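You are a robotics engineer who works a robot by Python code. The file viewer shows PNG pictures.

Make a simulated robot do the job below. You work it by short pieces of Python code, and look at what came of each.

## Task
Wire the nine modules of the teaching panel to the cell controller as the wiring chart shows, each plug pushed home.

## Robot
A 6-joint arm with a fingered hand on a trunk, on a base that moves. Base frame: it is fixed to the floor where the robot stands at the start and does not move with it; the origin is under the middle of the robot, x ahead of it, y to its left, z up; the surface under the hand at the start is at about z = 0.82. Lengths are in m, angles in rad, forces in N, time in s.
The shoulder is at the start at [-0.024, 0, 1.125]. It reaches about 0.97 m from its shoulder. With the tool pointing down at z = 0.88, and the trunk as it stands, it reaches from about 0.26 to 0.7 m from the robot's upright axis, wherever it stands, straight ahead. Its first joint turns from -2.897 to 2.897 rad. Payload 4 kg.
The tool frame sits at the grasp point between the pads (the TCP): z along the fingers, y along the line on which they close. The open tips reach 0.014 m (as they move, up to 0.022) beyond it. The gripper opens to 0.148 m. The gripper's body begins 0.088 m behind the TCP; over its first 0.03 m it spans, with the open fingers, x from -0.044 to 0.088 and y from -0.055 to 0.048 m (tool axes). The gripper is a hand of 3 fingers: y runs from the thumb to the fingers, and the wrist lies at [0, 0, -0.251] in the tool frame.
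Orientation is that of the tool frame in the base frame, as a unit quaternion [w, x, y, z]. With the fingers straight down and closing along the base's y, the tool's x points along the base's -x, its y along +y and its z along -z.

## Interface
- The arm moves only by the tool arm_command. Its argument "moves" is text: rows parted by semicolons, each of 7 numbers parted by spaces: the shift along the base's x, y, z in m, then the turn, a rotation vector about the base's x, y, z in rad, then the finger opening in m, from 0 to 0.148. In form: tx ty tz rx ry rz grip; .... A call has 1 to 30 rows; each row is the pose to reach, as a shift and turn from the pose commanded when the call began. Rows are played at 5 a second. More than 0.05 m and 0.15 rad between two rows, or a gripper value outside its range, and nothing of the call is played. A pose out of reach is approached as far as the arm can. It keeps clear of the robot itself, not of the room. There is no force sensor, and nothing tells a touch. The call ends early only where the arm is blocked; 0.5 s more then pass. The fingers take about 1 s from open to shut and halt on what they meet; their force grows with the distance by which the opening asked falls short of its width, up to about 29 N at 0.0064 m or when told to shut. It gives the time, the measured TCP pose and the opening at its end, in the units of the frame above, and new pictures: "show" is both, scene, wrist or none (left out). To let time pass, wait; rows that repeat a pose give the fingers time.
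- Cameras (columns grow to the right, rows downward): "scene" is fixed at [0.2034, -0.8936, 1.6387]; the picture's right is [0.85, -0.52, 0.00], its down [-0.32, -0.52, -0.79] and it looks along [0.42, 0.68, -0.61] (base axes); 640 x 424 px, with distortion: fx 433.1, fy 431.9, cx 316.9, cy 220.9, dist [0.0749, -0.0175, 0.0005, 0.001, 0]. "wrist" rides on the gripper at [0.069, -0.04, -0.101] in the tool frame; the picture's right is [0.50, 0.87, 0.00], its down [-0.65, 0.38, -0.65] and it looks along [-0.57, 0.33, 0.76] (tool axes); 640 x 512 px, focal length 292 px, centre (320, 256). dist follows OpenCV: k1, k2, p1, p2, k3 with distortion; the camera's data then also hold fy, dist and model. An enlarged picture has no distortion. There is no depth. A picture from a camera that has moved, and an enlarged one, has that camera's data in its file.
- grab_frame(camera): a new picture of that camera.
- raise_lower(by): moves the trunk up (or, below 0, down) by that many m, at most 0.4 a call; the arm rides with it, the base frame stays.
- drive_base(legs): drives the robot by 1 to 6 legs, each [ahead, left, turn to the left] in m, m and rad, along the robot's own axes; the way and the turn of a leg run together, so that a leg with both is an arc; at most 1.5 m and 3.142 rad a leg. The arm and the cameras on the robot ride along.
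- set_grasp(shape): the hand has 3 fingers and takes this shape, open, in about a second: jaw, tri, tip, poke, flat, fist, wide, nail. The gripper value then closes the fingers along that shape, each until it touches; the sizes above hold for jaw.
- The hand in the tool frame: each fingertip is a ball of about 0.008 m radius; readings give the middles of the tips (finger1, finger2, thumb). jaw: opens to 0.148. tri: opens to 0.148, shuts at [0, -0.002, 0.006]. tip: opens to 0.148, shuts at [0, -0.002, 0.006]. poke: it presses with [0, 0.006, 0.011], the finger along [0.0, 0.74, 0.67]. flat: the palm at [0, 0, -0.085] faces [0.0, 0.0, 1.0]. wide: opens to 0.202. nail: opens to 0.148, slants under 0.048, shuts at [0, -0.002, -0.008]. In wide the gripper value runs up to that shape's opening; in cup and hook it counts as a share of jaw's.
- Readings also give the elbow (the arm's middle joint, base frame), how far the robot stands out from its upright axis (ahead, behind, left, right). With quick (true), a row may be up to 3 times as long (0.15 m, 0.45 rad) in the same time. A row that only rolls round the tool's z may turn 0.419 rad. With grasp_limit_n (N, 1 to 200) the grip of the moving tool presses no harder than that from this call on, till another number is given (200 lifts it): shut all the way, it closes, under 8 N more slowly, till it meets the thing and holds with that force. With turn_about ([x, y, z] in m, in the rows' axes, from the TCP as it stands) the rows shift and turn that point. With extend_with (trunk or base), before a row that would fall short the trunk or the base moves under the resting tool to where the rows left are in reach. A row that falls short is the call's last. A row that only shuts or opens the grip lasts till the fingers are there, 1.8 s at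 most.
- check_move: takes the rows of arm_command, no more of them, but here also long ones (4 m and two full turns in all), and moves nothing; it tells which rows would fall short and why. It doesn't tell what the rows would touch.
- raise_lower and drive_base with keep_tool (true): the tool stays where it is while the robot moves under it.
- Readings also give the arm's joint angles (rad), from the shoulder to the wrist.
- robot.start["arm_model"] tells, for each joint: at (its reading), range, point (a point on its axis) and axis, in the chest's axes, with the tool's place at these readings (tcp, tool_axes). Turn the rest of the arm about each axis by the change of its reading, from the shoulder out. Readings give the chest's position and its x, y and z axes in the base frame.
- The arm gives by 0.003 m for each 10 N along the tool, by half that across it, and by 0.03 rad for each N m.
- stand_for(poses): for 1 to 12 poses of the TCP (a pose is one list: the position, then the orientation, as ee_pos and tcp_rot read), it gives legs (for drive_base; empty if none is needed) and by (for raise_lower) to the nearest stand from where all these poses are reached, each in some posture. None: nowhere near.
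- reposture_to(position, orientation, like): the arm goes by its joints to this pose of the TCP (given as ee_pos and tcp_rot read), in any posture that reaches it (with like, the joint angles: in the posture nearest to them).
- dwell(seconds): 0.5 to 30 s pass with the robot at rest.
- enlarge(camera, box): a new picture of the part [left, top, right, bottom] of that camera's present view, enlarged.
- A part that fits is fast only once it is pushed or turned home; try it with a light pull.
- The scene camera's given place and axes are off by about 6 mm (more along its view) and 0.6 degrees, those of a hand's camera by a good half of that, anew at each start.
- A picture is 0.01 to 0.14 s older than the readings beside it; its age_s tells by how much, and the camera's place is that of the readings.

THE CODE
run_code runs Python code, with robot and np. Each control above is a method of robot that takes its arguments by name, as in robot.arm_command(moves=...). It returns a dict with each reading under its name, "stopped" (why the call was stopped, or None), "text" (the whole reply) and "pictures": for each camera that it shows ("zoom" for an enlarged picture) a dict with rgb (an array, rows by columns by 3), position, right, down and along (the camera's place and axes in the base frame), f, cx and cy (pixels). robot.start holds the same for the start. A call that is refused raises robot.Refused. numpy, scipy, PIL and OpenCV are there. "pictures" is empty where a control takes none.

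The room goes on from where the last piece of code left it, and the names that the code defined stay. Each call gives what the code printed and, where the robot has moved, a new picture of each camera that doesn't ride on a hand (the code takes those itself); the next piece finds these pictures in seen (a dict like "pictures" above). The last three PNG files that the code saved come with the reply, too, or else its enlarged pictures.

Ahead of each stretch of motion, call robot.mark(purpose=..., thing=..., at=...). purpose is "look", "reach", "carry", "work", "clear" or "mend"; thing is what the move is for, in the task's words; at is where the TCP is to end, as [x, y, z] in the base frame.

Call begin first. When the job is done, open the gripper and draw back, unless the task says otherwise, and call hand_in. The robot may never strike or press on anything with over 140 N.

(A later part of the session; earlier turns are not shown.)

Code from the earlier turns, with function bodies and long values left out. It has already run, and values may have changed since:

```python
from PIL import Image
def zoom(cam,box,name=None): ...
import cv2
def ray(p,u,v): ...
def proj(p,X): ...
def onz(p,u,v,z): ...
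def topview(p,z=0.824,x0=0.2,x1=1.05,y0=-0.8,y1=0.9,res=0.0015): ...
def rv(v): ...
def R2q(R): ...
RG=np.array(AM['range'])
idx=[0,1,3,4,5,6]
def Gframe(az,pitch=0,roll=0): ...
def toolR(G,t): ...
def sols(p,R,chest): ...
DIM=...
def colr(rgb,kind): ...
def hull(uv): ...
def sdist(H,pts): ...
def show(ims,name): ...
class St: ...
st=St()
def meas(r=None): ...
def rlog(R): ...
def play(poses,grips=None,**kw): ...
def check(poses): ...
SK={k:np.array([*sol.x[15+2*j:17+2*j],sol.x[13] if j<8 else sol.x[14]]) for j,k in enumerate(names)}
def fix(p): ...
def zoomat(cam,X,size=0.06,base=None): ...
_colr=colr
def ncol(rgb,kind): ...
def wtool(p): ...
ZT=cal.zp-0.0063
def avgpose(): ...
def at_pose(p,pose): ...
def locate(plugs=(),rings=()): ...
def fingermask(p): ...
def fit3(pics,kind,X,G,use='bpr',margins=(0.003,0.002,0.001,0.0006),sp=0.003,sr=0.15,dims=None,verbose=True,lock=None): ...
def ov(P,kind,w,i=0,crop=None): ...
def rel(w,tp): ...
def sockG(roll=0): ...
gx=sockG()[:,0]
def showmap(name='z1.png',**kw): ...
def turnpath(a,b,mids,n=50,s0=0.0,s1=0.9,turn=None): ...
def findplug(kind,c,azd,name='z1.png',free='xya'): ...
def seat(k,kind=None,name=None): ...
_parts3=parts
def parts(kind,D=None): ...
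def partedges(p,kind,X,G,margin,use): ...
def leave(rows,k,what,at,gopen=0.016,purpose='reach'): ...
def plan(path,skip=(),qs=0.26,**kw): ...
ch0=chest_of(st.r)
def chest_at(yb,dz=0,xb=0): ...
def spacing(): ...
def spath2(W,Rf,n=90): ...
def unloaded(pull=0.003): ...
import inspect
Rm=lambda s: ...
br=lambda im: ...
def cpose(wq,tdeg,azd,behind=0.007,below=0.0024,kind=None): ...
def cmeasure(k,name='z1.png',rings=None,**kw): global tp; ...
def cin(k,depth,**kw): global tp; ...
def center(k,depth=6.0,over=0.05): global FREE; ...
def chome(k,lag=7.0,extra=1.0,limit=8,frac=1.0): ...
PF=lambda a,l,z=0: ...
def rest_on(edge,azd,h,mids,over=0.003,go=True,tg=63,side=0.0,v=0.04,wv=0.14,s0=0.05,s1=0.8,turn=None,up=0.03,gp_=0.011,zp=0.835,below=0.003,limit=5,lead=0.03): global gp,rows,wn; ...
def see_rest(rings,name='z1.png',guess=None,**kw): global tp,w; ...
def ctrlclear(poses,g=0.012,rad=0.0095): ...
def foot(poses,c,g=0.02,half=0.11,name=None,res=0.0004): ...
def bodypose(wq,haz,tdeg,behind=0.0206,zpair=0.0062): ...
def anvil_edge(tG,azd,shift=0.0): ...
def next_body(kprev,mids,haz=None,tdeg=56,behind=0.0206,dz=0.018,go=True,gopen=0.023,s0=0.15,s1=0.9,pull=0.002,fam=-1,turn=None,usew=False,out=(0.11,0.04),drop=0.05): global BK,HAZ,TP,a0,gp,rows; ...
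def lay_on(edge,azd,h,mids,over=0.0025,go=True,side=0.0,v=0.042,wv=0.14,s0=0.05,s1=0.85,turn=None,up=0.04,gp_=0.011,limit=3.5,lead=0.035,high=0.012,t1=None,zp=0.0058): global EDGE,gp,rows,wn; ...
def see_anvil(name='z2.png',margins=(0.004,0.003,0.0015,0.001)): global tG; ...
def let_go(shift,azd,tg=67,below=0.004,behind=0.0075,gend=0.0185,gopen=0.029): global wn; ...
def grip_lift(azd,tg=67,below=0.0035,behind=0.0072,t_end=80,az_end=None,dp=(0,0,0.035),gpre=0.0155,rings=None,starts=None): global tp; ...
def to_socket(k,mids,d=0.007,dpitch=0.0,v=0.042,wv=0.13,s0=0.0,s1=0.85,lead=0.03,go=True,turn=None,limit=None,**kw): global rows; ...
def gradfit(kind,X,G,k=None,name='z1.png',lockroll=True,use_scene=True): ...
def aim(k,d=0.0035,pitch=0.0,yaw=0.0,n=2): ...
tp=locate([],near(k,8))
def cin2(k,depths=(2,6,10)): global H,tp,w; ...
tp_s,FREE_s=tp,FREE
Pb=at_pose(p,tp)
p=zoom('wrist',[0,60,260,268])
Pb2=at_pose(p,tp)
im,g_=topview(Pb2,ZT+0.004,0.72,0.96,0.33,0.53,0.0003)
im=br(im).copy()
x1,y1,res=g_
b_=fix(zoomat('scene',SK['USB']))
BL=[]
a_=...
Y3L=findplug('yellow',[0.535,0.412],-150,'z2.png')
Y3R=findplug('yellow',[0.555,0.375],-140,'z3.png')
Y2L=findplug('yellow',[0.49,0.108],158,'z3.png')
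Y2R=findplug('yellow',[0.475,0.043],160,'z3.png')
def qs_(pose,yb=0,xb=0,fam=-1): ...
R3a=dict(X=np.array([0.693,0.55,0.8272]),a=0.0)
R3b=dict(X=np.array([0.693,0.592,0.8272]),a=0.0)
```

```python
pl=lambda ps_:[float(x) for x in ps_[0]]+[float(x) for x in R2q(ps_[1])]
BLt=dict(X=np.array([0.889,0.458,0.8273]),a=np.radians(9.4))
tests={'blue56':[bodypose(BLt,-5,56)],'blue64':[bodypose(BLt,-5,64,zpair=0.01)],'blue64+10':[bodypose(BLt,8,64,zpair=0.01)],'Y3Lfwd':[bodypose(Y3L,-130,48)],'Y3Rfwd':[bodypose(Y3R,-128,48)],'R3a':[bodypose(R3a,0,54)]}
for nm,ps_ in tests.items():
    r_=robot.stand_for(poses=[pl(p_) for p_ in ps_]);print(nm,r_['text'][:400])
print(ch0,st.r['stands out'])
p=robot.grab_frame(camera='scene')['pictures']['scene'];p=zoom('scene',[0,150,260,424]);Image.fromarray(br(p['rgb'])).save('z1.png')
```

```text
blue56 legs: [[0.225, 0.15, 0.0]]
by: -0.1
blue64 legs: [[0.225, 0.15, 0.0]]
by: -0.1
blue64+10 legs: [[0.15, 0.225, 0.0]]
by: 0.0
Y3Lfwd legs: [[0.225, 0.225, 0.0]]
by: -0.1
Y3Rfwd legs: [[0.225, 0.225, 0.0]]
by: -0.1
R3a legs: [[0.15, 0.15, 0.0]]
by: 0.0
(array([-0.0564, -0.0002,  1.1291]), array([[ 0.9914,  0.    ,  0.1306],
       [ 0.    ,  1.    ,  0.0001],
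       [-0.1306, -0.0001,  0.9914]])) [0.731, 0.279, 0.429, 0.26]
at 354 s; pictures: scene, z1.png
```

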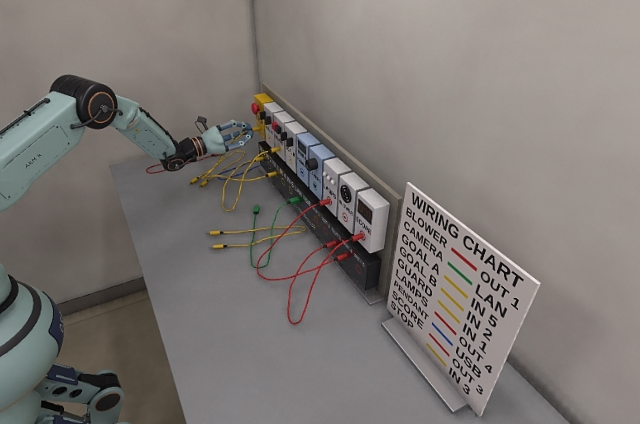

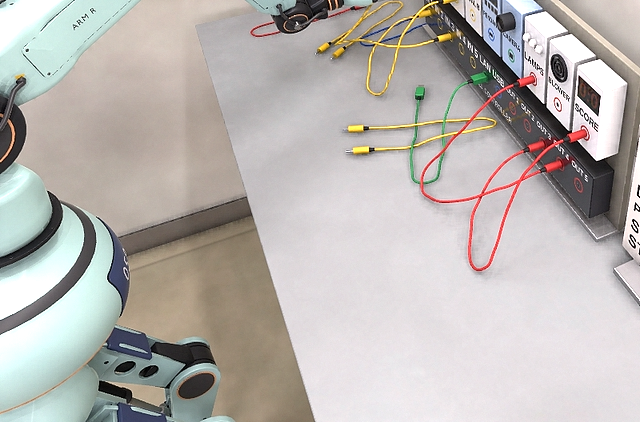

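```python
P=fix(p)
print('floor line',onz(P,128,253,0.0),onz(P,250,213,0.0))
print('table edge',onz(P,192,22,ZT),onz(P,240,170,ZT),onz(P,313,418,ZT))
def ony(P,u,v,y): o,d_=ray(P,u,v);return o+d_*(y-o[1])/d_[1]
print('chest front',ony(P,129,275,-0.03),ony(P,110,330,-0.03),'knee',ony(P,221,385,-0.06),ony(P,200,340,0.0))
P2=fix(zoom('scene',[90,60,290,192]));Image.fromarray(br(P2['rgb'])).save('z1.png')
print('table left edge',onz(P2,66,335,ZT),onz(P2,520,232,ZT))
```

```text
floor line [-0.0519  0.9118  0.    ] [0.3142 0.8856 0.    ]
table edge [0.3132 0.6935 0.8209] [0.2764 0.1129 0.8209] [ 0.236  -0.3938  0.8209]
chest front [ 0.0747 -0.03    0.8163] [ 0.0176 -0.03    0.7202] knee [ 0.1256 -0.06    0.5079] [0.1196 0.     0.5737]
table left edge [0.3212 0.68   0.8209] [0.8778 0.65   0.8209]
at 354 s; pictures: z1.png
```

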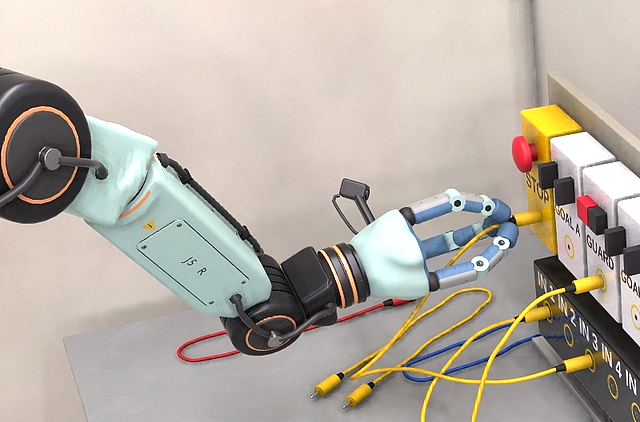

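```python
def ins_(k_,t=86):
    R=toolR(sockG(),np.radians(t));return SK[k_]-0.04*gx,R
anv=cpose(dict(X=np.array([0.657,0.149,0.8402]),G=Gframe(0.05)),70,3,kind='yellow')
for xb,yb in((0.08,0.25),(0.12,0.25),(0.15,0.25),(0.12,0.3)):
    print('base',xb,yb)
    for nm,ps_ in(('Y3L-148',bodypose(Y3L,-148,48)),('Y3L-135',bodypose(Y3L,-135,48)),('Y3L-125',bodypose(Y3L,-125,48)),('Y3L-118',bodypose(Y3L,-118,48)),('Y3R-125',bodypose(Y3R,-125,48)),('blue',bodypose(BLt,-8,60,zpair=0.009)),('R3a',bodypose(R3a,0,52)),('anvil',anv),('anvil78',(anv[0]+[-0.03,0,0.05],toolR(Gframe(0),np.radians(80)))),('mid',(np.array([0.55,0.25,0.97]),ins_('IN2')[1])),('IN2',ins_('IN2')),('OUT1',ins_('OUT1')),('BLOWER',ins_('BLOWER')),('Y2L',bodypose(Y2L,133,48))):
        print('   ',nm,qs_(ps_,yb,xb))
```

```text
base 0.08 0.25
    Y3L-148 []
    Y3L-135 [[-25, 73, 0, 43, 163, -104, 44]]
    Y3L-125 [[-28, 70, 0, 50, 157, -99, 40]]
    Y3L-118 [[-29, 68, 0, 55, 153, -95, 37]]
    Y3R-125 [[-24, 70, 0, 48, 155, -98, 37]]
    blue [[-21, 69, 0, 59, 66, -29, 10]]
    R3a [[-35, 52, 0, 97, 54, -37, 31]]
    anvil [[18, 53, 0, 125, -21, -76, 60]]
    anvil78 [[18, 52, 0, 133, -18, -92, 59]]
    mid [[-4, 44, 0, 146, 9, -104, 62]]
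    IN2 [[-5, 57, 0, 112, 9, -82, 59]]
    OUT1 [[36, 61, 0, 97, -33, -75, 72]]
    BLOWER [[49, 56, 0, 82, -51, -64, 92]]
    Y2L [[26, 63, 0, 65, -162, -92, 73]]
base 0.12 0.25
    Y3L-148 []
    Y3L-135 [[-27, 65, 0, 60, 164, -95, 48]]
    Y3L-125 [[-29, 64, 0, 64, 158, -92, 44]]
    Y3L-118 [[-31, 62, 0, 68, 155, -89, 42]]
    Y3R-125 [[-26, 64, 0, 63, 156, -91, 41]]
    blue [[-22, 64, 0, 72, 57, -33, 22]]
    R3a [[-37, 50, 0, 104, 53, -41, 36]]
    anvil [[20, 53, 0, 131, -23, -82, 58]]
    anvil78 [[21, 53, 0, 139, -21, -98, 56]]
    mid []
    IN2 [[-6, 56, 0, 119, 10, -88, 60]]
    OUT1 [[38, 60, 0, 104, -35, -80, 70]]
    BLOWER [[52, 53, 0, 89, -53, -69, 90]]
    Y2L [[27, 58, 0, 76, -163, -86, 70]]
base 0.15 0.25
    Y3L-148 []
    Y3L-135 []
    Y3L-125 [[-31, 60, 0, 73, 159, -87, 47]]
    Y3L-118 [[-32, 59, 0, 76, 155, -85, 45]]
    Y3R-125 [[-27, 60, 0, 72, 157, -87, 44]]
    blue [[-23, 61, 0, 80, 52, -37, 28]]
    R3a [[-39, 49, 0, 109, 52, -44, 40]]
    anvil [[22, 54, 0, 135, -24, -86, 56]]
    anvil78 [[23, 55, 0, 142, -24, -103, 53]]
    mid []
    IN2 [[-6, 56, 0, 124, 10, -93, 60]]
    OUT1 [[41, 59, 0, 108, -37, -83, 68]]
    BLOWER [[54, 52, 0, 93, -54, -72, 88]]
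    Y2L [[29, 55, 0, 84, -164, -82, 67]]
base 0.12 0.3
    Y3L-148 []
    Y3L-135 [[-23, 62, 0, 67, 161, -90, 47]]
    Y3L-125 [[-25, 60, 0, 72, 156, -87, 43]]
    Y3L-118 [[-27, 59, 0, 75, 152, -83, 41]]
    Y3R-125 [[-22, 61, 0, 70, 154, -86, 40]]
    blue [[-18, 61, 0, 77, 47, -33, 29]]
    R3a [[-32, 48, 0, 110, 43, -42, 43]]
    anvil [[28, 53, 0, 128, -31, -79, 59]]
    anvil78 [[29, 53, 0, 135, -29, -94, 56]]
    mid []
    IN2 [[2, 56, 0, 119, 3, -89, 60]]
    OUT1 [[43, 62, 0, 97, -40, -77, 74]]
    BLOWER [[55, 58, 0, 78, -57, -67, 96]]
    Y2L []
at 354 s; pictures: none, as the robot has not moved
```

```python
tp,FREE=tp_s,FREE_s;a0=unloaded(0.002);k='USB';WHAT='blue plug for USB'
e_=(np.array([0.575,0.345,1.06]),toolR(Gframe(np.radians(-6)),np.radians(75)))
rows=plan(turnpath(a0,e_,[a0[0]-0.06*gx+[0,0,0.012]],s0=0.3,s1=1.0),skip=['STOP']);c_=check([a0]+rows).split('\n')[0];print(c_)
if 'every row' in c_:
    leave(rows,'STOP',WHAT,[0.87,0.455,0.84],gopen=0.03);im=seat('STOP');show([im],'z1.png')
    r=robot.drive_base(legs=[[0.07,0.25,0.0]]);st.r=r;st.p,st.R=meas(r);print(r['text'][:600])
    im,g=showmap('z2.png',x0=0.27,x1=0.92,y0=-0.15,y1=0.70)
```

```text
q start [-34, 60, 0, 78, 37, -68, 35] end [-46, 37, 0, 101, 65, -59, 23] min|q6| 59 limit margin 43 ikerr 0.0000
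clear {'panel': (0.027, 'tips', 0.0), 'knobs': (0.038, 'tips', 0.0)}
6 rows
every row is in reach
t 354.6 stopped: None pos [0.7105 0.331  1.004 ] err mm [-0.1 -1.1 -0.8] deg [-0.12 -0.07 -0.13] gap 0.0002 q [-34, 60, 0, 78, 37, -68, 35]
t 357.1 stopped: None pos [0.5766 0.3463 1.0604] err mm [1.6 1.3 0.4] deg [ 0.16 -0.16  0.03] gap 0.0302 q [-46, 37, 0, 101, 65, -60, 23]
STOP front gap mm -0.25 [71, 0, 18, 0]
time: 359.8
ee_pos: [0.6461, 0.5987, 1.0601]
tcp_rot: [0.188, 0.776, 0.164, 0.58]
finger_gap: 0.0302
shape: jaw
fingertips: [[0.02, 0.0112, 0.0063], [-0.0196, 0.0115, 0.0054], [0.0, -0.023, 0.0064]]
joint angles: [-0.808, 0.642, 0.0, 1.761, 1.136, -1.044, 0.401]
elbow: [0.2563, 0.4344, 1.3751]
trunk travel left (down, up): [-0.275, 0.042]
robot x, y, heading: [0.0746, 0.2479, -0.003]
stands out: [0.598, 0.278, 0.454, 0.26]
chest position: [0.0174, 0.25, 1.1296]
chest axes: [[0.9911, -0.0001, -0.1328], [0.0, 1.0, -0.0007], [0.1328, 0.0007, 0.9911]]
at 360 s; pictures: scene, z1.png, z2.png
```

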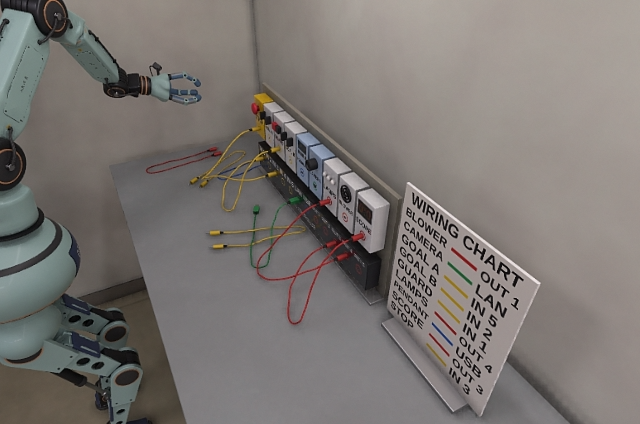

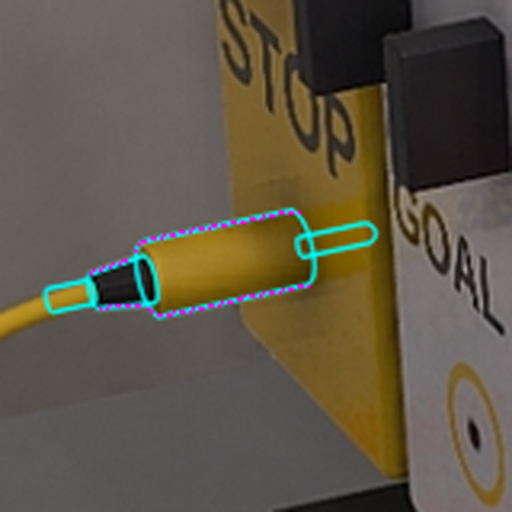

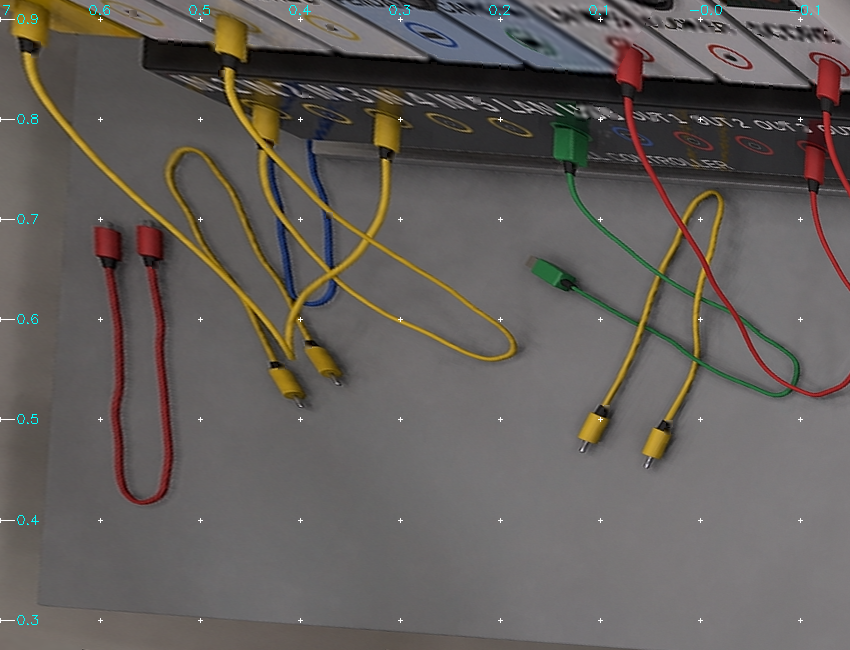

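```python
p=robot.grab_frame(camera='wrist')['pictures']['wrist'];Image.fromarray(br(cv2.resize(p['rgb'],(1280,1024),interpolation=cv2.INTER_CUBIC))).save('z1.png')
try: tp=locate([],['IN2','IN4','IN5','GOALA','GOALB'])
except Exception as e_: print(e_);tp=avgpose()
Pw0=at_pose(p,tp);Ps0=fix(zoom('scene',[165,125,295,211]));Image.fromarray(br(cv2.resize(Ps0['rgb'],None,fx=2,fy=2,interpolation=cv2.INTER_CUBIC))).save('z2.png')
Pb=at_pose(zoomat('wrist',np.array([0.875,0.435,0.827]),0.10),tp)
for i in(0,1):
    b=BL[i];f_=fit3([Pb],'blue',b['X']+0.002*b['G'][:,0],b['G'],use='br',margins=(0.004,0.002,0.001,0.0006),lock=[2,3,4],dims=['L']);BL[i]=dict(f_,kind='blue')
show([br(ov(Pb,'blue',b,0)) for b in BL],'z3.png')
```

```text
true [0.6478 0.5983 1.0605] true-cmd mm [ 1.71 -0.4   0.37] [-0.14  0.02 -0.05] 4
blue front [0.889  0.4579 0.8274] az 9.4 pitch 0.0 roll -0.0 res 0.00 [[0, 0, 0, 0]] sd mm [3.   3.   0.01] deg [0.  0.  8.6] {'L': np.float64(0.028)}
blue front [0.8968 0.4158 0.8274] az 7.7 pitch 0.0 roll 0.0 res 0.06 [[24, 0, 16, 0]] sd mm [1.68 0.62 0.01] deg [0.  0.  1.1] {'L': np.float64(0.02796)}
at 360 s; pictures: z1.png, z2.png, z3.png
```

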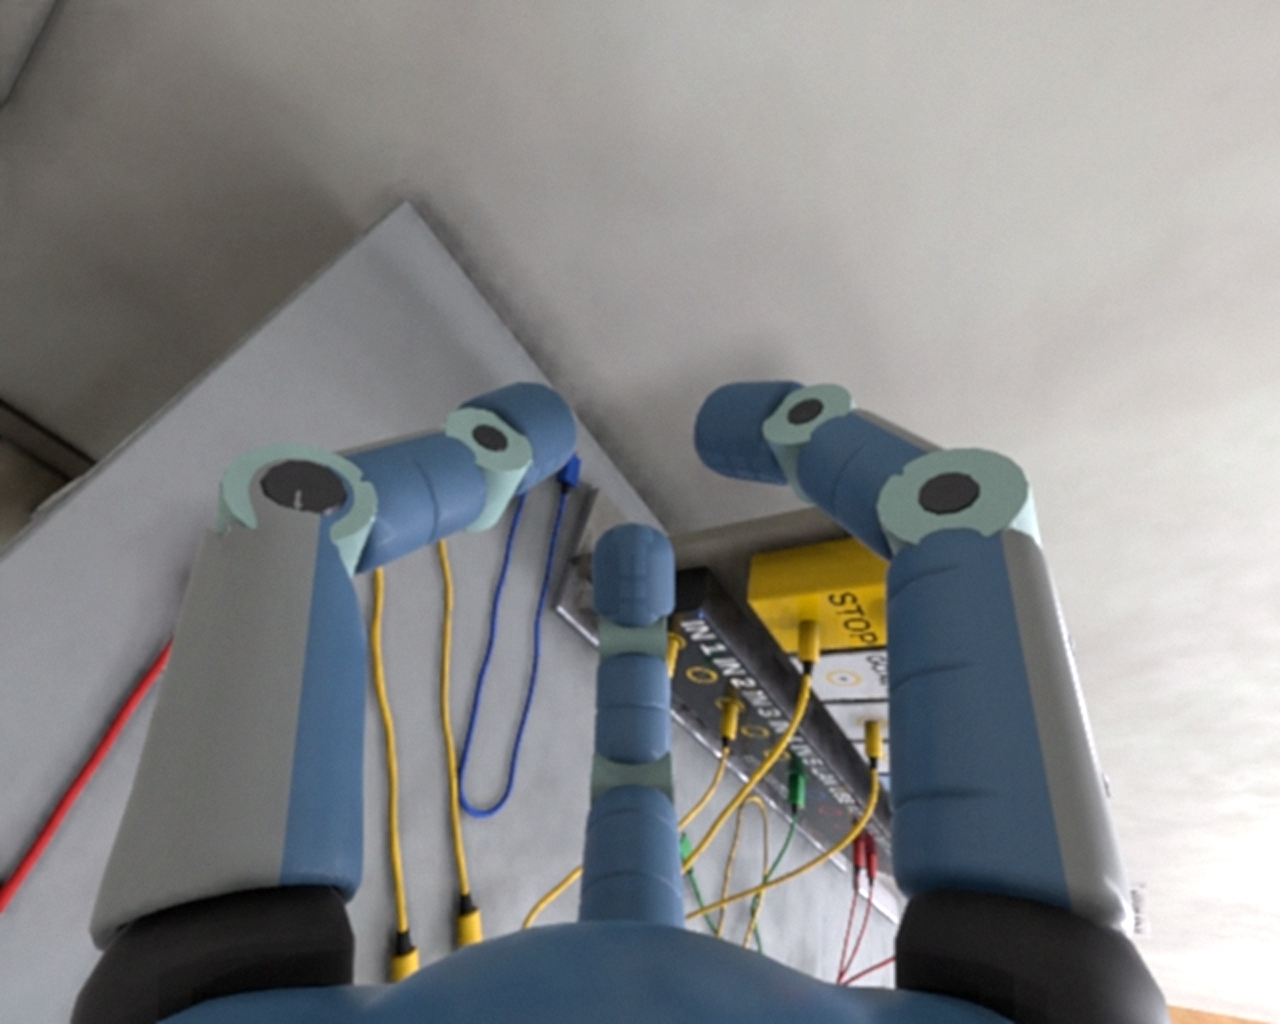

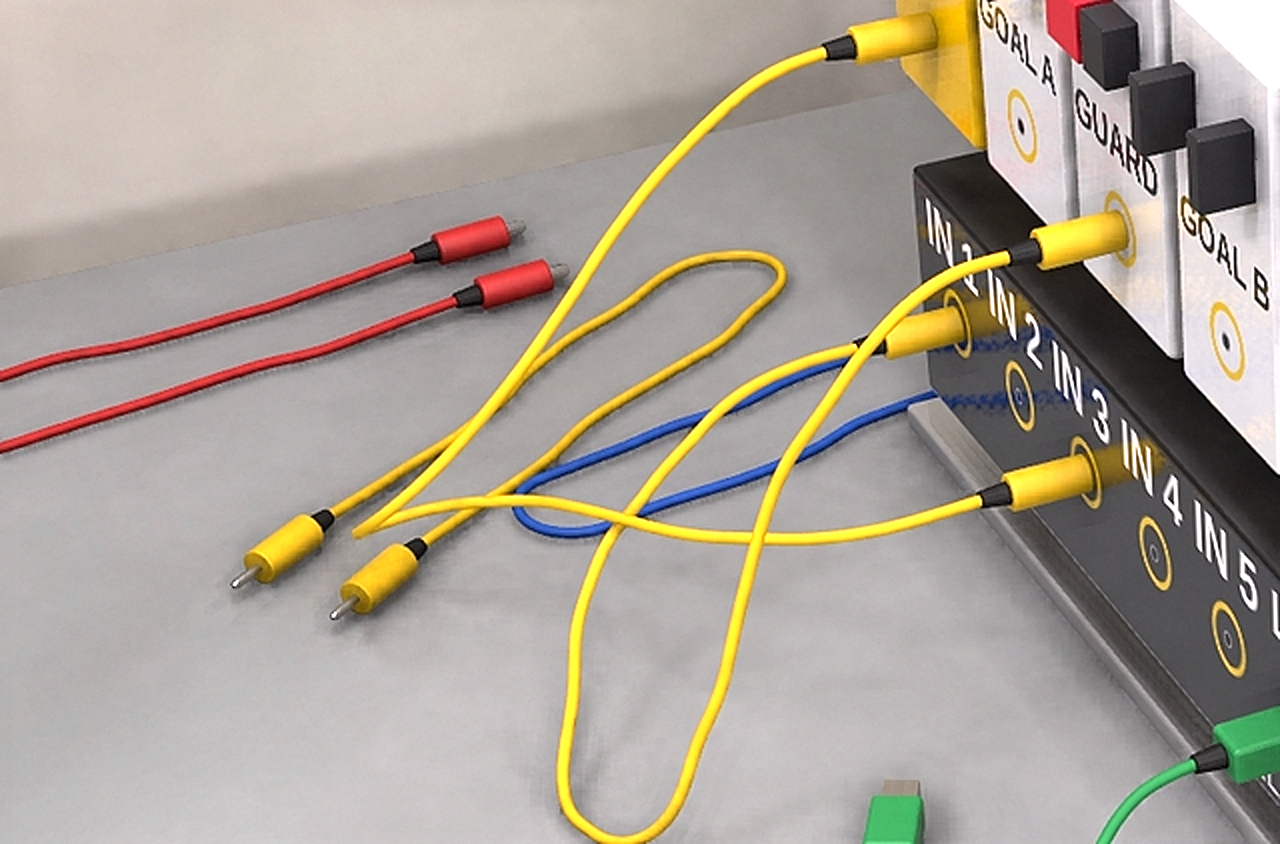

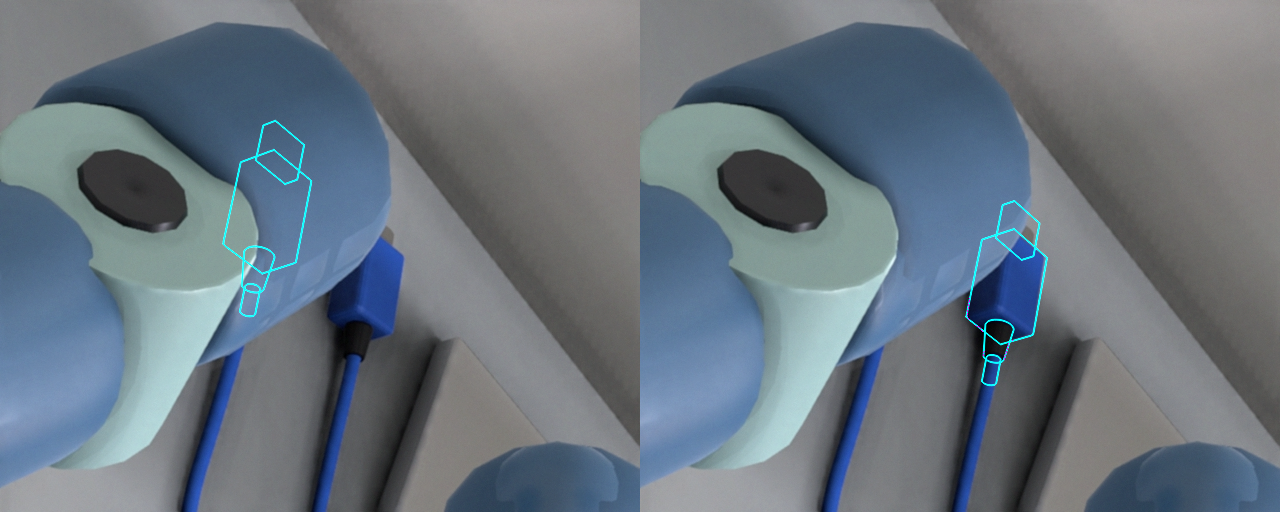

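```python
tgt=dict(BL[0]);tgt['X']=np.array([0.888,0.4577,0.8274]);HAZ=-6;TP=58;BK=0.020
gp=bodypose(tgt,HAZ,TP,BK,0.008);hov=(gp[0]+[-0.003,0.002,0.022],gp[1])
rows=plan(turnpath((st.p,st.R),hov,[(0.72,0.56,0.98),hov[0]+[-0.03,0.025,0.04]],s0=0,s1=0.85));c_=check(rows).split('\n')[0];print(c_)
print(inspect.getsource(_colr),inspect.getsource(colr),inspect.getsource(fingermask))
if 'every row' in c_:
    robot.mark(purpose='reach',thing=WHAT,at=[float(x) for x in gp[0]])
    r=play(rows,[0.03]*len(rows),grasp_limit_n=8);print(r['fingertips'])
    tp=avgpose();tp=(tp[0]+[0.0012,0,0.0005],tp[1]);p=zoomat('wrist',np.array([0.872,0.44,0.827]),0.075);Pb=at_pose(p,tp);Image.fromarray(br(cv2.resize(p['rgb'],None,fx=2,fy=2,interpolation=cv2.INTER_CUBIC))).save('z1.png')
```

```text
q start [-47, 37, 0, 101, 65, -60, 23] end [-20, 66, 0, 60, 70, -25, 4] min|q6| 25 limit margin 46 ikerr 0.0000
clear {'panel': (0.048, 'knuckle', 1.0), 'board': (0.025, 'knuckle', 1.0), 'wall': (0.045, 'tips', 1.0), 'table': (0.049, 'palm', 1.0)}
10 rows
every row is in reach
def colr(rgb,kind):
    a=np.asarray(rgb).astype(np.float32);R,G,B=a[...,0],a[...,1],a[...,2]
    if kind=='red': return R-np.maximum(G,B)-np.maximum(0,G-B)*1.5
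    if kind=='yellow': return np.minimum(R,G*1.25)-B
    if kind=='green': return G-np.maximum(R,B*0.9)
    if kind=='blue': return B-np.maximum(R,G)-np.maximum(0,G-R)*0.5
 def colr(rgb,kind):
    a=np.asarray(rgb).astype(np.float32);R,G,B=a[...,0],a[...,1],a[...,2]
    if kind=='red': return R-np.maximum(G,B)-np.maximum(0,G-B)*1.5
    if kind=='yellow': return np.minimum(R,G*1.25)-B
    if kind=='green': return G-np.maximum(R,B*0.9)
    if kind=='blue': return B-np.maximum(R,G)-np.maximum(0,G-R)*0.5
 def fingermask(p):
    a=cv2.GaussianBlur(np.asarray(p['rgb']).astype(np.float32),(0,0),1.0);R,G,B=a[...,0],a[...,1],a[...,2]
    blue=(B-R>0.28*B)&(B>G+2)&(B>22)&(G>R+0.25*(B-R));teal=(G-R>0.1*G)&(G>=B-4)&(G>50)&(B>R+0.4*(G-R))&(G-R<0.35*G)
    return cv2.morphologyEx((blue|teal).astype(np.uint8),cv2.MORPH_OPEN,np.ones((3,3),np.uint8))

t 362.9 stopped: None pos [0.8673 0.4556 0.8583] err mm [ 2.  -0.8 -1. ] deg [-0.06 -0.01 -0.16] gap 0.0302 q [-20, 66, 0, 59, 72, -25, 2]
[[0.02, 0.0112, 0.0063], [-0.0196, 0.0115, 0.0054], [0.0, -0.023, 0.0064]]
at 363 s; pictures: scene, z1.png
```

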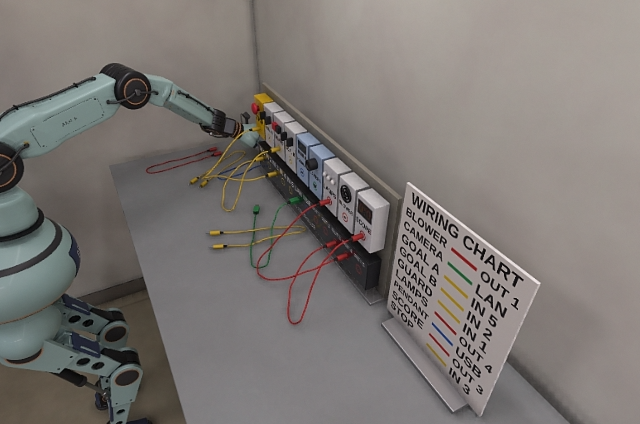

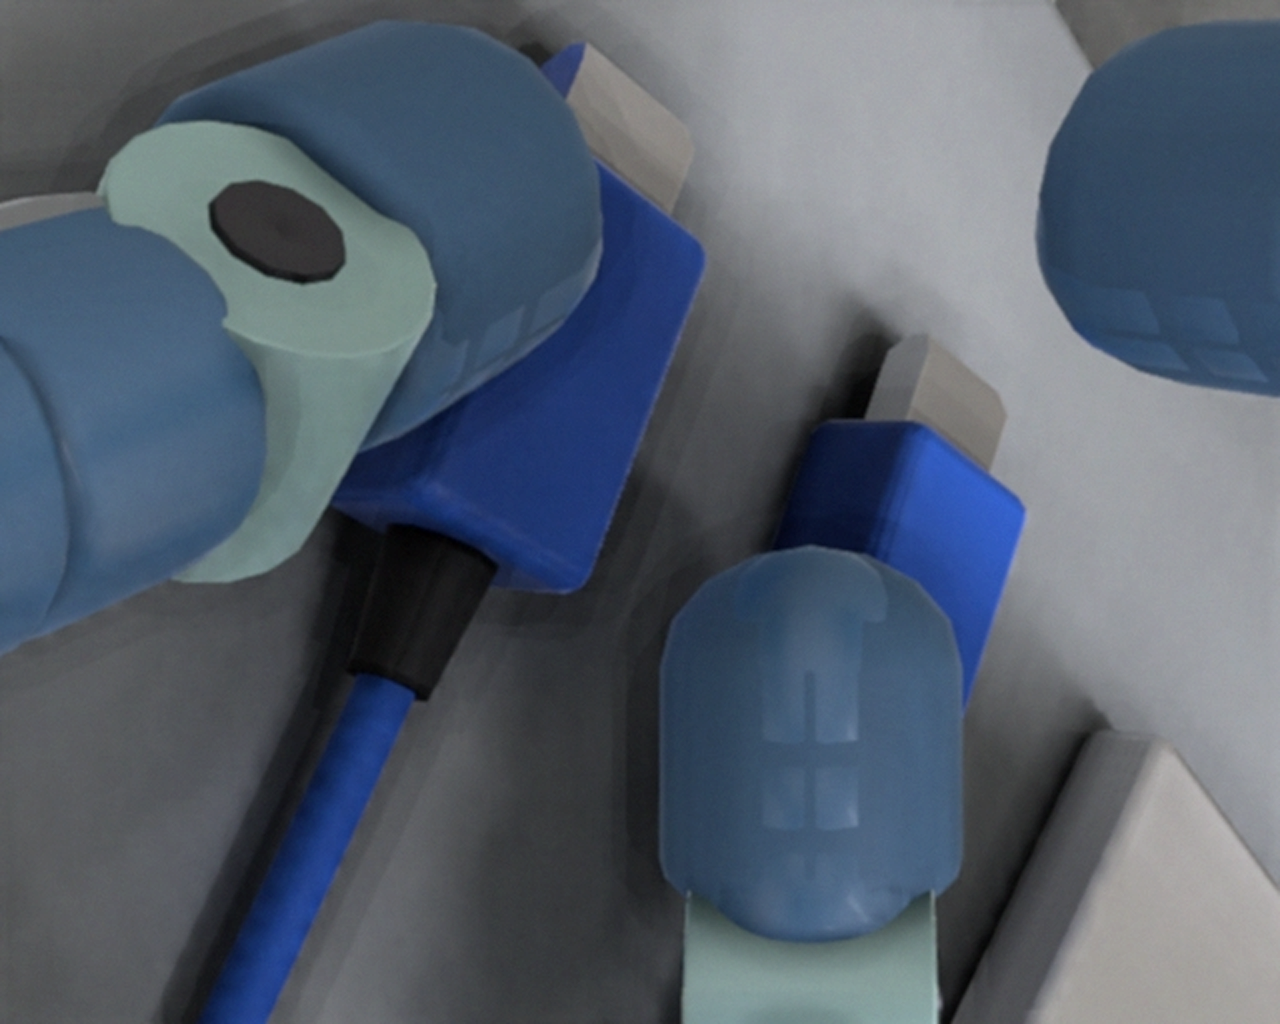

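```python
_colr_old=colr
def colr(rgb,kind):
    if kind!='blue': return _colr_old(rgb,kind)
    a=np.asarray(rgb).astype(np.float32);R,G,B=a[...,0],a[...,1],a[...,2]
    return np.maximum(0,B-1.42*G+0.25*np.maximum(0,R-0.6*G)*0)*1.8
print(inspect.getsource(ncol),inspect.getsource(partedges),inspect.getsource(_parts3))
o_=lambda u,v,h:onz(Pb,u/2,v/2,ZT+h)
for nm,(u,v,h) in dict(rl=(425,487,.0127),rr=(590,587,.0127),fr=(708,256,.0127),tfl=(587,44,.0085),tfr=(692,138,.0085),tr=(675,215,.009),Rfl=(918,424,.0127),Rfr=(1027,508,.0127),Rtfl=(928,335,.0085),Rtfr=(1007,408,.0085)).items(): print(nm,np.round(o_(u,v,h)*1000,1))
print('h of side',[np.round(o_(820,421,h)*1000,1) for h in(0,0.001)],'tab bottom',[np.round(o_(893,348,h)*1000,1) for h in(0.004,0.0045,0.005)])
```

```text
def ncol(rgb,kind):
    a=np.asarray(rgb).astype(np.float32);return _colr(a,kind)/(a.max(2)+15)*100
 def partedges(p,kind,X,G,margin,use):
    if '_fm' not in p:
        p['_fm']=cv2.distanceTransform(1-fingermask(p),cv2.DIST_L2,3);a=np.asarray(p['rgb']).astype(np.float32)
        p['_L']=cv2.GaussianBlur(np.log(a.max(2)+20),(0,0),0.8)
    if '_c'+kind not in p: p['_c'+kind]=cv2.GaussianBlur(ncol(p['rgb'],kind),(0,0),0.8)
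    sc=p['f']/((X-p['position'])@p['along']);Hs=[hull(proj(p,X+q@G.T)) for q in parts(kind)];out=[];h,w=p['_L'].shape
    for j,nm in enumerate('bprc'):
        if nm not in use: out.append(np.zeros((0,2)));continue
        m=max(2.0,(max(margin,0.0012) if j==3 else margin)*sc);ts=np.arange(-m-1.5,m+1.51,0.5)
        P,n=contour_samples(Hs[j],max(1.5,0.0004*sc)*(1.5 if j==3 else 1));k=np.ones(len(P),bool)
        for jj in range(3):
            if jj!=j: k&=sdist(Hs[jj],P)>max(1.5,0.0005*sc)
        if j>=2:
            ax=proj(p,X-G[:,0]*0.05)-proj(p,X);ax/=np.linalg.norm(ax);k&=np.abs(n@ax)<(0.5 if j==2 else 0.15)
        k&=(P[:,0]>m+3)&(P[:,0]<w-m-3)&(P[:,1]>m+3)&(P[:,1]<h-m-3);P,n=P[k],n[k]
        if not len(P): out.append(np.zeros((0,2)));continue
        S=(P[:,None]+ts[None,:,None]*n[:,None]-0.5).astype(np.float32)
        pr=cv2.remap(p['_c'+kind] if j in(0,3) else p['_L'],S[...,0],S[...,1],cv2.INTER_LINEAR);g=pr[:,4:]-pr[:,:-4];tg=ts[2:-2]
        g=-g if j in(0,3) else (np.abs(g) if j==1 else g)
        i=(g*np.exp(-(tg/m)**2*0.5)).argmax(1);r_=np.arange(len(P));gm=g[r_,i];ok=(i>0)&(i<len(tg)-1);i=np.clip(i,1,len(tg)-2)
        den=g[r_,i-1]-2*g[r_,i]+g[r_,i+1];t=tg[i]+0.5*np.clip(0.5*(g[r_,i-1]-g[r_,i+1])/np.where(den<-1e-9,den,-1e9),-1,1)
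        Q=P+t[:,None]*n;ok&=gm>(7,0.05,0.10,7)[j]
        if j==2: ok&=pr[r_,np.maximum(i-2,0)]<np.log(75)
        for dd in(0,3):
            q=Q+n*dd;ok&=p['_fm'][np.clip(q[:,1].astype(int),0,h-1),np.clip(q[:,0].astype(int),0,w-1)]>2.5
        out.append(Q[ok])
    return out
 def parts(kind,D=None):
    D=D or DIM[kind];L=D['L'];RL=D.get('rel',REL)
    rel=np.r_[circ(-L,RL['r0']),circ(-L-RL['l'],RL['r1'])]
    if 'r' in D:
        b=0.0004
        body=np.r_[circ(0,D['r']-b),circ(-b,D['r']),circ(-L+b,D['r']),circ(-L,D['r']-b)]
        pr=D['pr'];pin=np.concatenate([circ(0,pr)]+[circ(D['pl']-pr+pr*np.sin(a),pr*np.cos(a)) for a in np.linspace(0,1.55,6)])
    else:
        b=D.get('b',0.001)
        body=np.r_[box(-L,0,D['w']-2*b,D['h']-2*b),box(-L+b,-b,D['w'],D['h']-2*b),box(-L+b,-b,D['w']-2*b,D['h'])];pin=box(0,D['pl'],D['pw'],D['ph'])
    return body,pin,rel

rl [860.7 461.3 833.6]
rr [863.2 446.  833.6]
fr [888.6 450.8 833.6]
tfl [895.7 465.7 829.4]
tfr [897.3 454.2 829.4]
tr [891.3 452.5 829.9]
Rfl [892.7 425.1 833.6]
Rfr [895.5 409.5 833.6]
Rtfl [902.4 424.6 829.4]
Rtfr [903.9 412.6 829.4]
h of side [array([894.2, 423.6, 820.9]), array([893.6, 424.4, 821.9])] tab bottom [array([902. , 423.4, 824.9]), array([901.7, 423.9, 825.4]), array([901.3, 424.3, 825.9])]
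at 363 s; pictures: none, as the robot has not moved
```

```python
_ncol_old=ncol
def ncol(rgb,kind):
    if kind!='blue': return _ncol_old(rgb,kind)
    a=np.asarray(rgb).astype(np.float32);R,G,B=a[...,0],a[...,1],a[...,2];return np.maximum(0,B-1.3*G)/(B+15)*100*1.6
def fingermask(p):
    a=cv2.GaussianBlur(np.asarray(p['rgb']).astype(np.float32),(0,0),1.0);R,G,B=a[...,0],a[...,1],a[...,2]
    blue=(B-R>0.28*B)&(B>G+2)&(B>22)&(G>R+0.33*(B-R));teal=(G-R>0.1*G)&(G>=B-4)&(G>50)&(B>R+0.4*(G-R))&(G-R<0.35*G)
    return cv2.morphologyEx((blue|teal).astype(np.uint8),cv2.MORPH_OPEN,np.ones((5,5),np.uint8))
DIM['blue'].update(L=0.0266,w=0.0165,h=0.013,pl=0.009,pw=0.012,ph=0.005)
Pb=at_pose(p,tp);print(Pb['rgb'][220,290],Pb['rgb'][270,490],Pb['rgb'][240,410],Pb['rgb'][100,200],Pb['rgb'][350,370],Pb['rgb'][200,190])
for i,X_,a_ in((0,[0.8876,0.4587,0.8274],10.5),(1,[0.8945,0.4173,0.8274],9)):
    f_=fit3([Pb],'blue',np.array(X_),Gframe(np.radians(a_)),use='bpr',margins=(0.002,0.001,0.0006),lock=[2,3,4],dims=['L','pl','ph','pw'] if i==0 else ['pl','ph','pw']);BL[i]=dict(f_,kind='blue')
show([br(ov(Pb,'blue',b,0)) for b in BL]+[np.repeat(fingermask(Pb)[...,None]*200,3,2).astype(np.uint8)],'z1.png')
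```

```text
[18 32 63] [ 25  48 101] [ 8 14 30] [34 46 58] [27 39 51] [57 69 73]
blue front [0.888  0.4586 0.8274] az 9.8 pitch -0.0 roll -0.0 res 0.03 [[96, 34, 26, 0]] sd mm [0.15 0.09 0.01] deg [0.  0.  0.2] {'L': np.float64(0.02733), 'pl': np.float64(0.00852), 'ph': np.float64(0.00528), 'pw': np.float64(0.01203)}
blue front [0.8947 0.417  0.8274] az 9.4 pitch 0.0 roll 0.0 res 0.05 [[90, 60, 0, 0]] sd mm [0.1  0.07 0.01] deg [0.  0.  0.4] {'pl': np.float64(0.00888), 'ph': np.float64(0.00398), 'pw': np.float64(0.01245)}
at 363 s; pictures: z1.png
```

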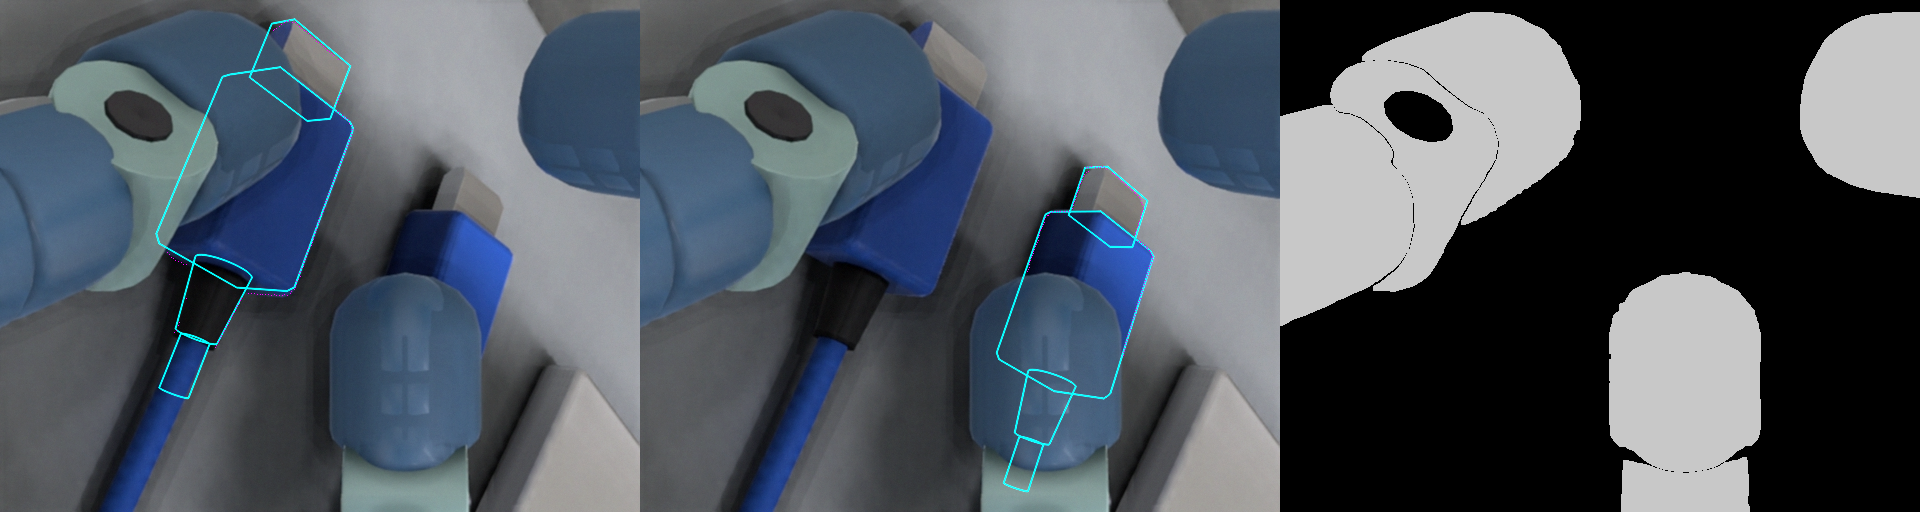

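```python
DIM['blue'].update(L=0.0277,pl=0.0087,pw=0.012,ph=0.0046)
w=fit3([Pb],'blue',BL[0]['X'],BL[0]['G'],use='bpr',margins=(0.001,0.0006),lock=[2,3,4]);tgt=dict(w,kind='blue');off=(st.p-tp[0])*[1,1,0];print(off)
HAZ=1;TP=58;BK=0.0205;p0,R0=bodypose(w,HAZ,TP,BK,0.0085);p0=p0+off
TR=lambda az,t:toolR(Gframe(az),t)
W=[list(p0+[0,0,0.008])+[HAZ,TP],[0.835,0.462,0.885,0,60],[0.77,0.465,0.98,0,67],[0.71,0.455,1.12,-2,78],[0.68,0.44,1.27,-8,90],[0.67,0.43,1.40,-18,98],[0.63,0.42,1.475,-35,100],[0.53,0.385,1.485,-60,100],[0.43,0.31,1.475,-80,100]]
path=spath2(W,TR);rows=plan(path,v=0.046,w=0.14);print(check([(p0,R0)]+rows).split('\n')[0]);print([np.round(p_,3).tolist() for p_,_ in rows])
```

```text
blue front [0.8881 0.4586 0.8274] az 9.6 pitch -0.0 roll -0.0 res 0.06 [[98, 35, 25, 0]] sd mm [0.09 0.09 0.01] deg [0.  0.  0.2] {}
[-0.0023  0.0007  0.    ]
q start [-18, 66, 0, 62, 52, -20, 17] end [-46, 6, 0, 93, 83, -128, -19] min|q6| 20 limit margin -13 ikerr 0.0000
clear {'panel': (0.04, 'palm', 0.0), 'board': (0.02, 'knuckle', 0.0), 'wall': (0.045, 'tips', 0.0), 'table': (0.035, 'palm', 0.0)}
23 rows
would fall short: row 22, 23, 24 (row 22: joint 5 at its end (1 is at the shoulder); short by 0.045 m and 0.14 rad; the last pose is in reach with the trunk moved by -0.1 m; with extend_with the robot looks for a place from which the rows are in reach)
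[[0.852, 0.459, 0.863], [0.824, 0.463, 0.899], [0.798, 0.465, 0.936], [0.774, 0.465, 0.974], [0.752, 0.464, 1.013], [0.734, 0.461, 1.055], [0.718, 0.457, 1.097], [0.704, 0.453, 1.14], [0.693, 0.449, 1.183], [0.685, 0.444, 1.227], [0.68, 0.44, 1.272], [0.678, 0.436, 1.317], [0.676, 0.433, 1.362], [0.668, 0.43, 1.406], [0.654, 0.426, 1.446], [0.633, 0.421, 1.472], [0.605, 0.413, 1.486], [0.575, 0.404, 1.489], [0.541, 0.39, 1.486], [0.503, 0.369, 1.482], [0.467, 0.343, 1.478], [0.44, 0.319, 1.476], [0.43, 0.31, 1.475]]
at 363 s; pictures: scene
```

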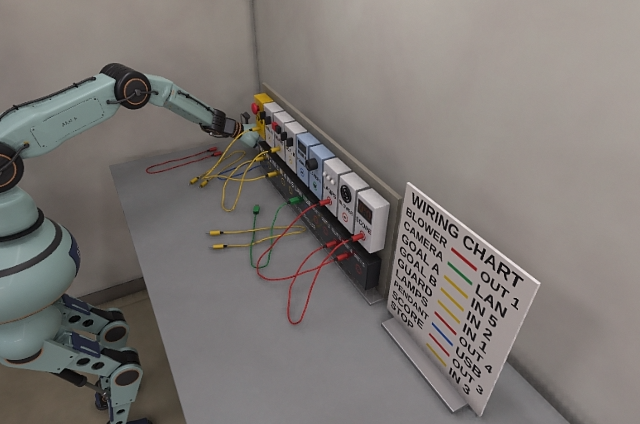

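```python
for P_x in((0.44,0.30,1.46),(0.44,0.22,1.40),(0.47,0.30,1.46),(0.42,0.05,1.15)):
    for t_ in(60,80,100,115):
        print(P_x,t_,[(a_,[q[3:6] for q in qs_((np.array(P_x),TR(np.radians(a_),np.radians(t_))),0.25,0.074)]) for a_ in(-30,-45,-60,-75)])
for a_ in(90,105,120): print(a_,qs_(bodypose(dict(X=np.array([0.42,0.28,0.827]),a=np.radians(a_)),a_,56),0.25,0.074))
```

```text
(0.44, 0.3, 1.46) 60 [(-30, [[98, 116, -84]]), (-45, [[91, 114, -97]]), (-60, [[83, 113, -108]]), (-75, [])]
(0.44, 0.3, 1.46) 80 [(-30, [[115, 94, -83]]), (-45, [[107, 95, -98]]), (-60, [[97, 97, -109]]), (-75, [])]
(0.44, 0.3, 1.46) 100 [(-30, [[128, 72, -87]]), (-45, [[120, 77, -101]]), (-60, [[110, 81, -113]]), (-75, [])]
(0.44, 0.3, 1.46) 115 [(-30, [[136, 56, -93]]), (-45, [[127, 64, -106]]), (-60, []), (-75, [])]
(0.44, 0.22, 1.4) 60 [(-30, [[114, 122, -63]]), (-45, [[109, 116, -80]]), (-60, [[101, 116, -93]]), (-75, [[93, 118, -104]])]
(0.44, 0.22, 1.4) 80 [(-30, [[129, 92, -64]]), (-45, [[123, 94, -83]]), (-60, [[114, 98, -97]]), (-75, [[104, 102, -108]])]
(0.44, 0.22, 1.4) 100 [(-30, [[142, 64, -72]]), (-45, [[135, 74, -91]]), (-60, [[125, 81, -104]]), (-75, [[115, 87, -114]])]
(0.44, 0.22, 1.4) 115 [(-30, []), (-45, [[141, 60, -100]]), (-60, [[131, 69, -111]]), (-75, [])]
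(0.47, 0.3, 1.46) 60 [(-30, [[96, 118, -79]]), (-45, [[88, 115, -93]]), (-60, [[78, 114, -105]]), (-75, [])]
(0.47, 0.3, 1.46) 80 [(-30, [[112, 94, -77]]), (-45, [[104, 95, -93]]), (-60, [[93, 96, -106]]), (-75, [])]
(0.47, 0.3, 1.46) 100 [(-30, [[125, 71, -82]]), (-45, [[117, 76, -97]]), (-60, [[106, 80, -109]]), (-75, [])]
(0.47, 0.3, 1.46) 115 [(-30, [[132, 54, -89]]), (-45, [[124, 62, -103]]), (-60, [[114, 68, -114]]), (-75, [])]
(0.42, 0.05, 1.15) 60 [(-30, []), (-45, []), (-60, [[143, 90, -46]]), (-75, [[134, 103, -60]])]
(0.42, 0.05, 1.15) 80 [(-30, []), (-45, []), (-60, []), (-75, [[140, 87, -78]])]
(0.42, 0.05, 1.15) 100 [(-30, []), (-45, []), (-60, []), (-75, [[141, 80, -99]])]
(0.42, 0.05, 1.15) 115 [(-30, []), (-45, []), (-60, []), (-75, [])]
90 [[27, 48, 0, 116, -120, -64, 68]]
105 [[23, 50, 0, 106, -133, -69, 72]]
120 [[18, 53, 0, 97, -144, -76, 74]]
at 363 s; pictures: none, as the robot has not moved
```

```python
W=[list(p0+[0,0,0.008])+[HAZ,TP],[0.835,0.462,0.885,0,60],[0.77,0.465,0.98,0,67],[0.71,0.455,1.12,-2,78],[0.68,0.44,1.27,-6,88],[0.67,0.43,1.40,-12,94],[0.63,0.42,1.475,-24,95],[0.535,0.375,1.485,-42,92],[0.45,0.29,1.47,-58,87]]
path=spath2(W,TR);rows=[path[0]]+plan(path,v=0.044,w=0.14);rows=rows[:-1]+[path[-3],path[-1]];c_=check([(p0,R0)]+rows).split('\n')[0];print(c_)
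if 'every row' in c_:
    robot.mark(purpose='reach',thing=WHAT,at=[float(x) for x in p0])
    play([(p0+[0,0,z_],R0) for z_ in(0.011,0.003,0,0,0,0)],[0.03,0.03,0.026,0.013,0.013,0.013],grasp_limit_n=8);print(st.r['fingertips'],'spacing %.1f'%spacing())
    tp=avgpose();w=fit3([at_pose(zoomat('wrist',w['X']-0.012*w['G'][:,0],0.06),tp)],'blue',w['X'],Gframe(np.radians(5)),use='bpr',margins=(0.003,0.002,0.001,0.0006),lock=[2,3,4]);H=rel(w,tp)
    print('tips rel plug mm',[np.round(w['G'].T@(tp[0]+tp[1]@np.array(t_)-w['X'])*1000,1).tolist() for t_ in st.r['fingertips']])
    P=at_pose(zoomat('wrist',w['X']-0.012*w['G'][:,0],0.06),tp);show([br(ov(P,'blue',w,0))],'z1.png')
```

```text
q start [-18, 66, 0, 62, 52, -20, 17] end [-49, -8, 0, 101, 90, -107, -20] min|q6| 20 limit margin 8 ikerr 0.0000
clear {'panel': (0.04, 'palm', 0.0), 'board': (0.02, 'knuckle', 0.0), 'wall': (0.045, 'tips', 0.0), 'table': (0.035, 'palm', 0.0)}
23 rows
every row is in reach
t 364.6 stopped: None pos [0.8667 0.4548 0.8395] err mm [ 1.2 -1.1  1.7] deg [-0.16 -0.14 -0.03] gap 0.0247 q [-18, 67, 0, 61, 52, -20, 17]
[[0.0136, 0.0081, 0.0034], [-0.0144, 0.0091, 0.0048], [-0.0007, -0.017, 0.0048]] spacing 29.5
blue front [0.8861 0.4579 0.8274] az 6.0 pitch -0.0 roll -0.0 res 0.10 [[51, 45, 15, 0]] sd mm [0.11 0.08 0.01] deg [0.  0.  0.3] {}
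tips rel plug mm [[-9.3, -1.8, 23.1], [-21.9, -15.6, 2.2], [-20.0, 13.7, 1.1]]
at 365 s; pictures: scene, z1.png
```

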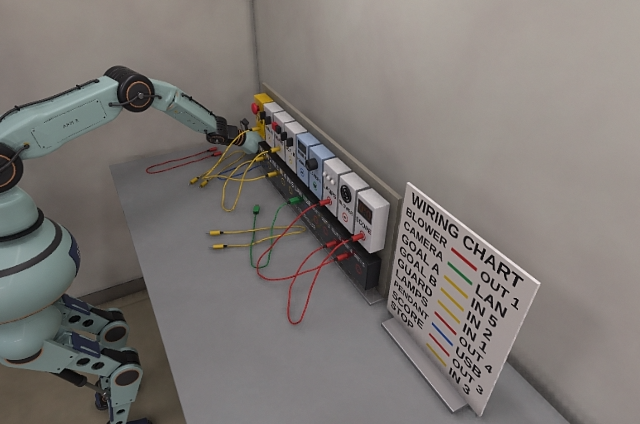

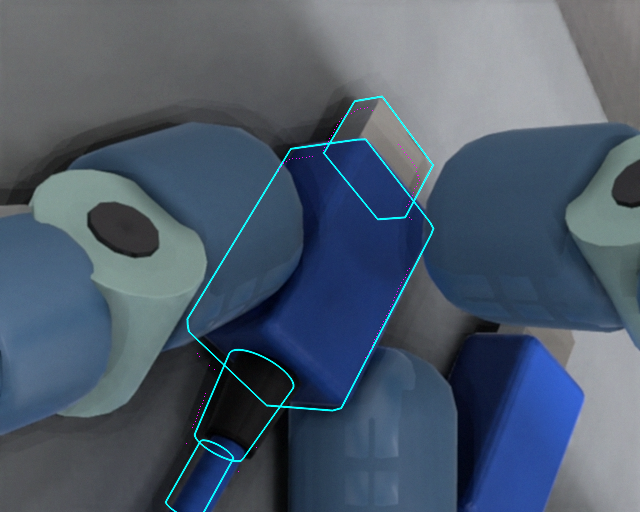

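```python
H0=H
robot.mark(purpose='carry',thing=WHAT,at=[float(x) for x in SK['USB']-0.03*gx])
r=play(rows);print(r['fingertips'],'spacing %.1f'%spacing())
def boxhand(Hg,name='z1.png',kind=None,starts=(0,10,20,32)):
    """in-hand pose of a side-pinched box plug from the wrist camera alone (it can only pitch about the pinch)"""
    kind=kind or tgt['kind'];P=wtool(zoom('wrist',[245,165,395,285]));t_=np.array(st.r['fingertips']);c=(t_[1]+t_[2])/2;out=[]
    for a_ in starts:
        Rr=rv(-Hg[1][:,1]*np.radians(a_));X_,G_=c+Rr@(Hg[0]-c),Rr@Hg[1]
        try: f_=fit3([P],kind,X_,G_,use='bpr',sp=0.002,sr=0.1,verbose=False,margins=(0.004,0.003,0.002,0.001,0.0006))
        except Exception: continue
        sc=P['f']/((f_['X']-P['position'])@P['along']);good=sum(np.sum(np.exp(-(sdist(hull(proj(P,f_['X']+q_@f_['G'].T)),ee)/sc/0.00015)**2/2)) for q_,ee in zip(parts(kind),f_['E'][0]) if len(ee));out.append((good,f_))
    out.sort(key=lambda o:-o[0]);f_=out[0][1];print([round(o[0]) for o in out],'turn since pick (roll,pitch down,yaw)',np.round(np.degrees(rlog(Hg[1].T@f_['G'])),1),'tips',np.round((t_-f_['X'])@f_['G']*1000,1).tolist())
    show([br(ov(P,kind,f_,0))],name);return f_['X'],f_['G']
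Hh=boxhand(H0)
p=zoom('scene',[60,0,360,260]);Psc=fix(p);Image.fromarray(br(cv2.resize(p['rgb'],None,fx=1.6,fy=1.6,interpolation=cv2.INTER_CUBIC))).save('z2.png')
p=robot.grab_frame(camera='wrist')['pictures']['wrist'];Pwc=at_pose(p,avgpose());Image.fromarray(br(p['rgb'])).save('z3.png')
```

```text
t 370.1 stopped: None pos [0.4495 0.2871 1.4701] err mm [-0.5 -2.9  0.1] deg [-0.06  0.1   0.12] gap 0.0197 q [-49, -8, 0, 102, 90, -106, -20]
[[0.0122, 0.0055, 0.0034], [-0.0149, 0.0084, 0.0058], [0.0007, -0.0167, 0.0058]] spacing 29.6
[112, 112, 112, 112] turn since pick (roll,pitch down,yaw) [-1.9 -9.  -4.7] tips [[-11.2, 1.8, 21.7], [-23.9, -13.8, 3.2], [-23.1, 15.7, 4.6]]
at 374 s; pictures: scene, z1.png, z2.png, z3.png
```

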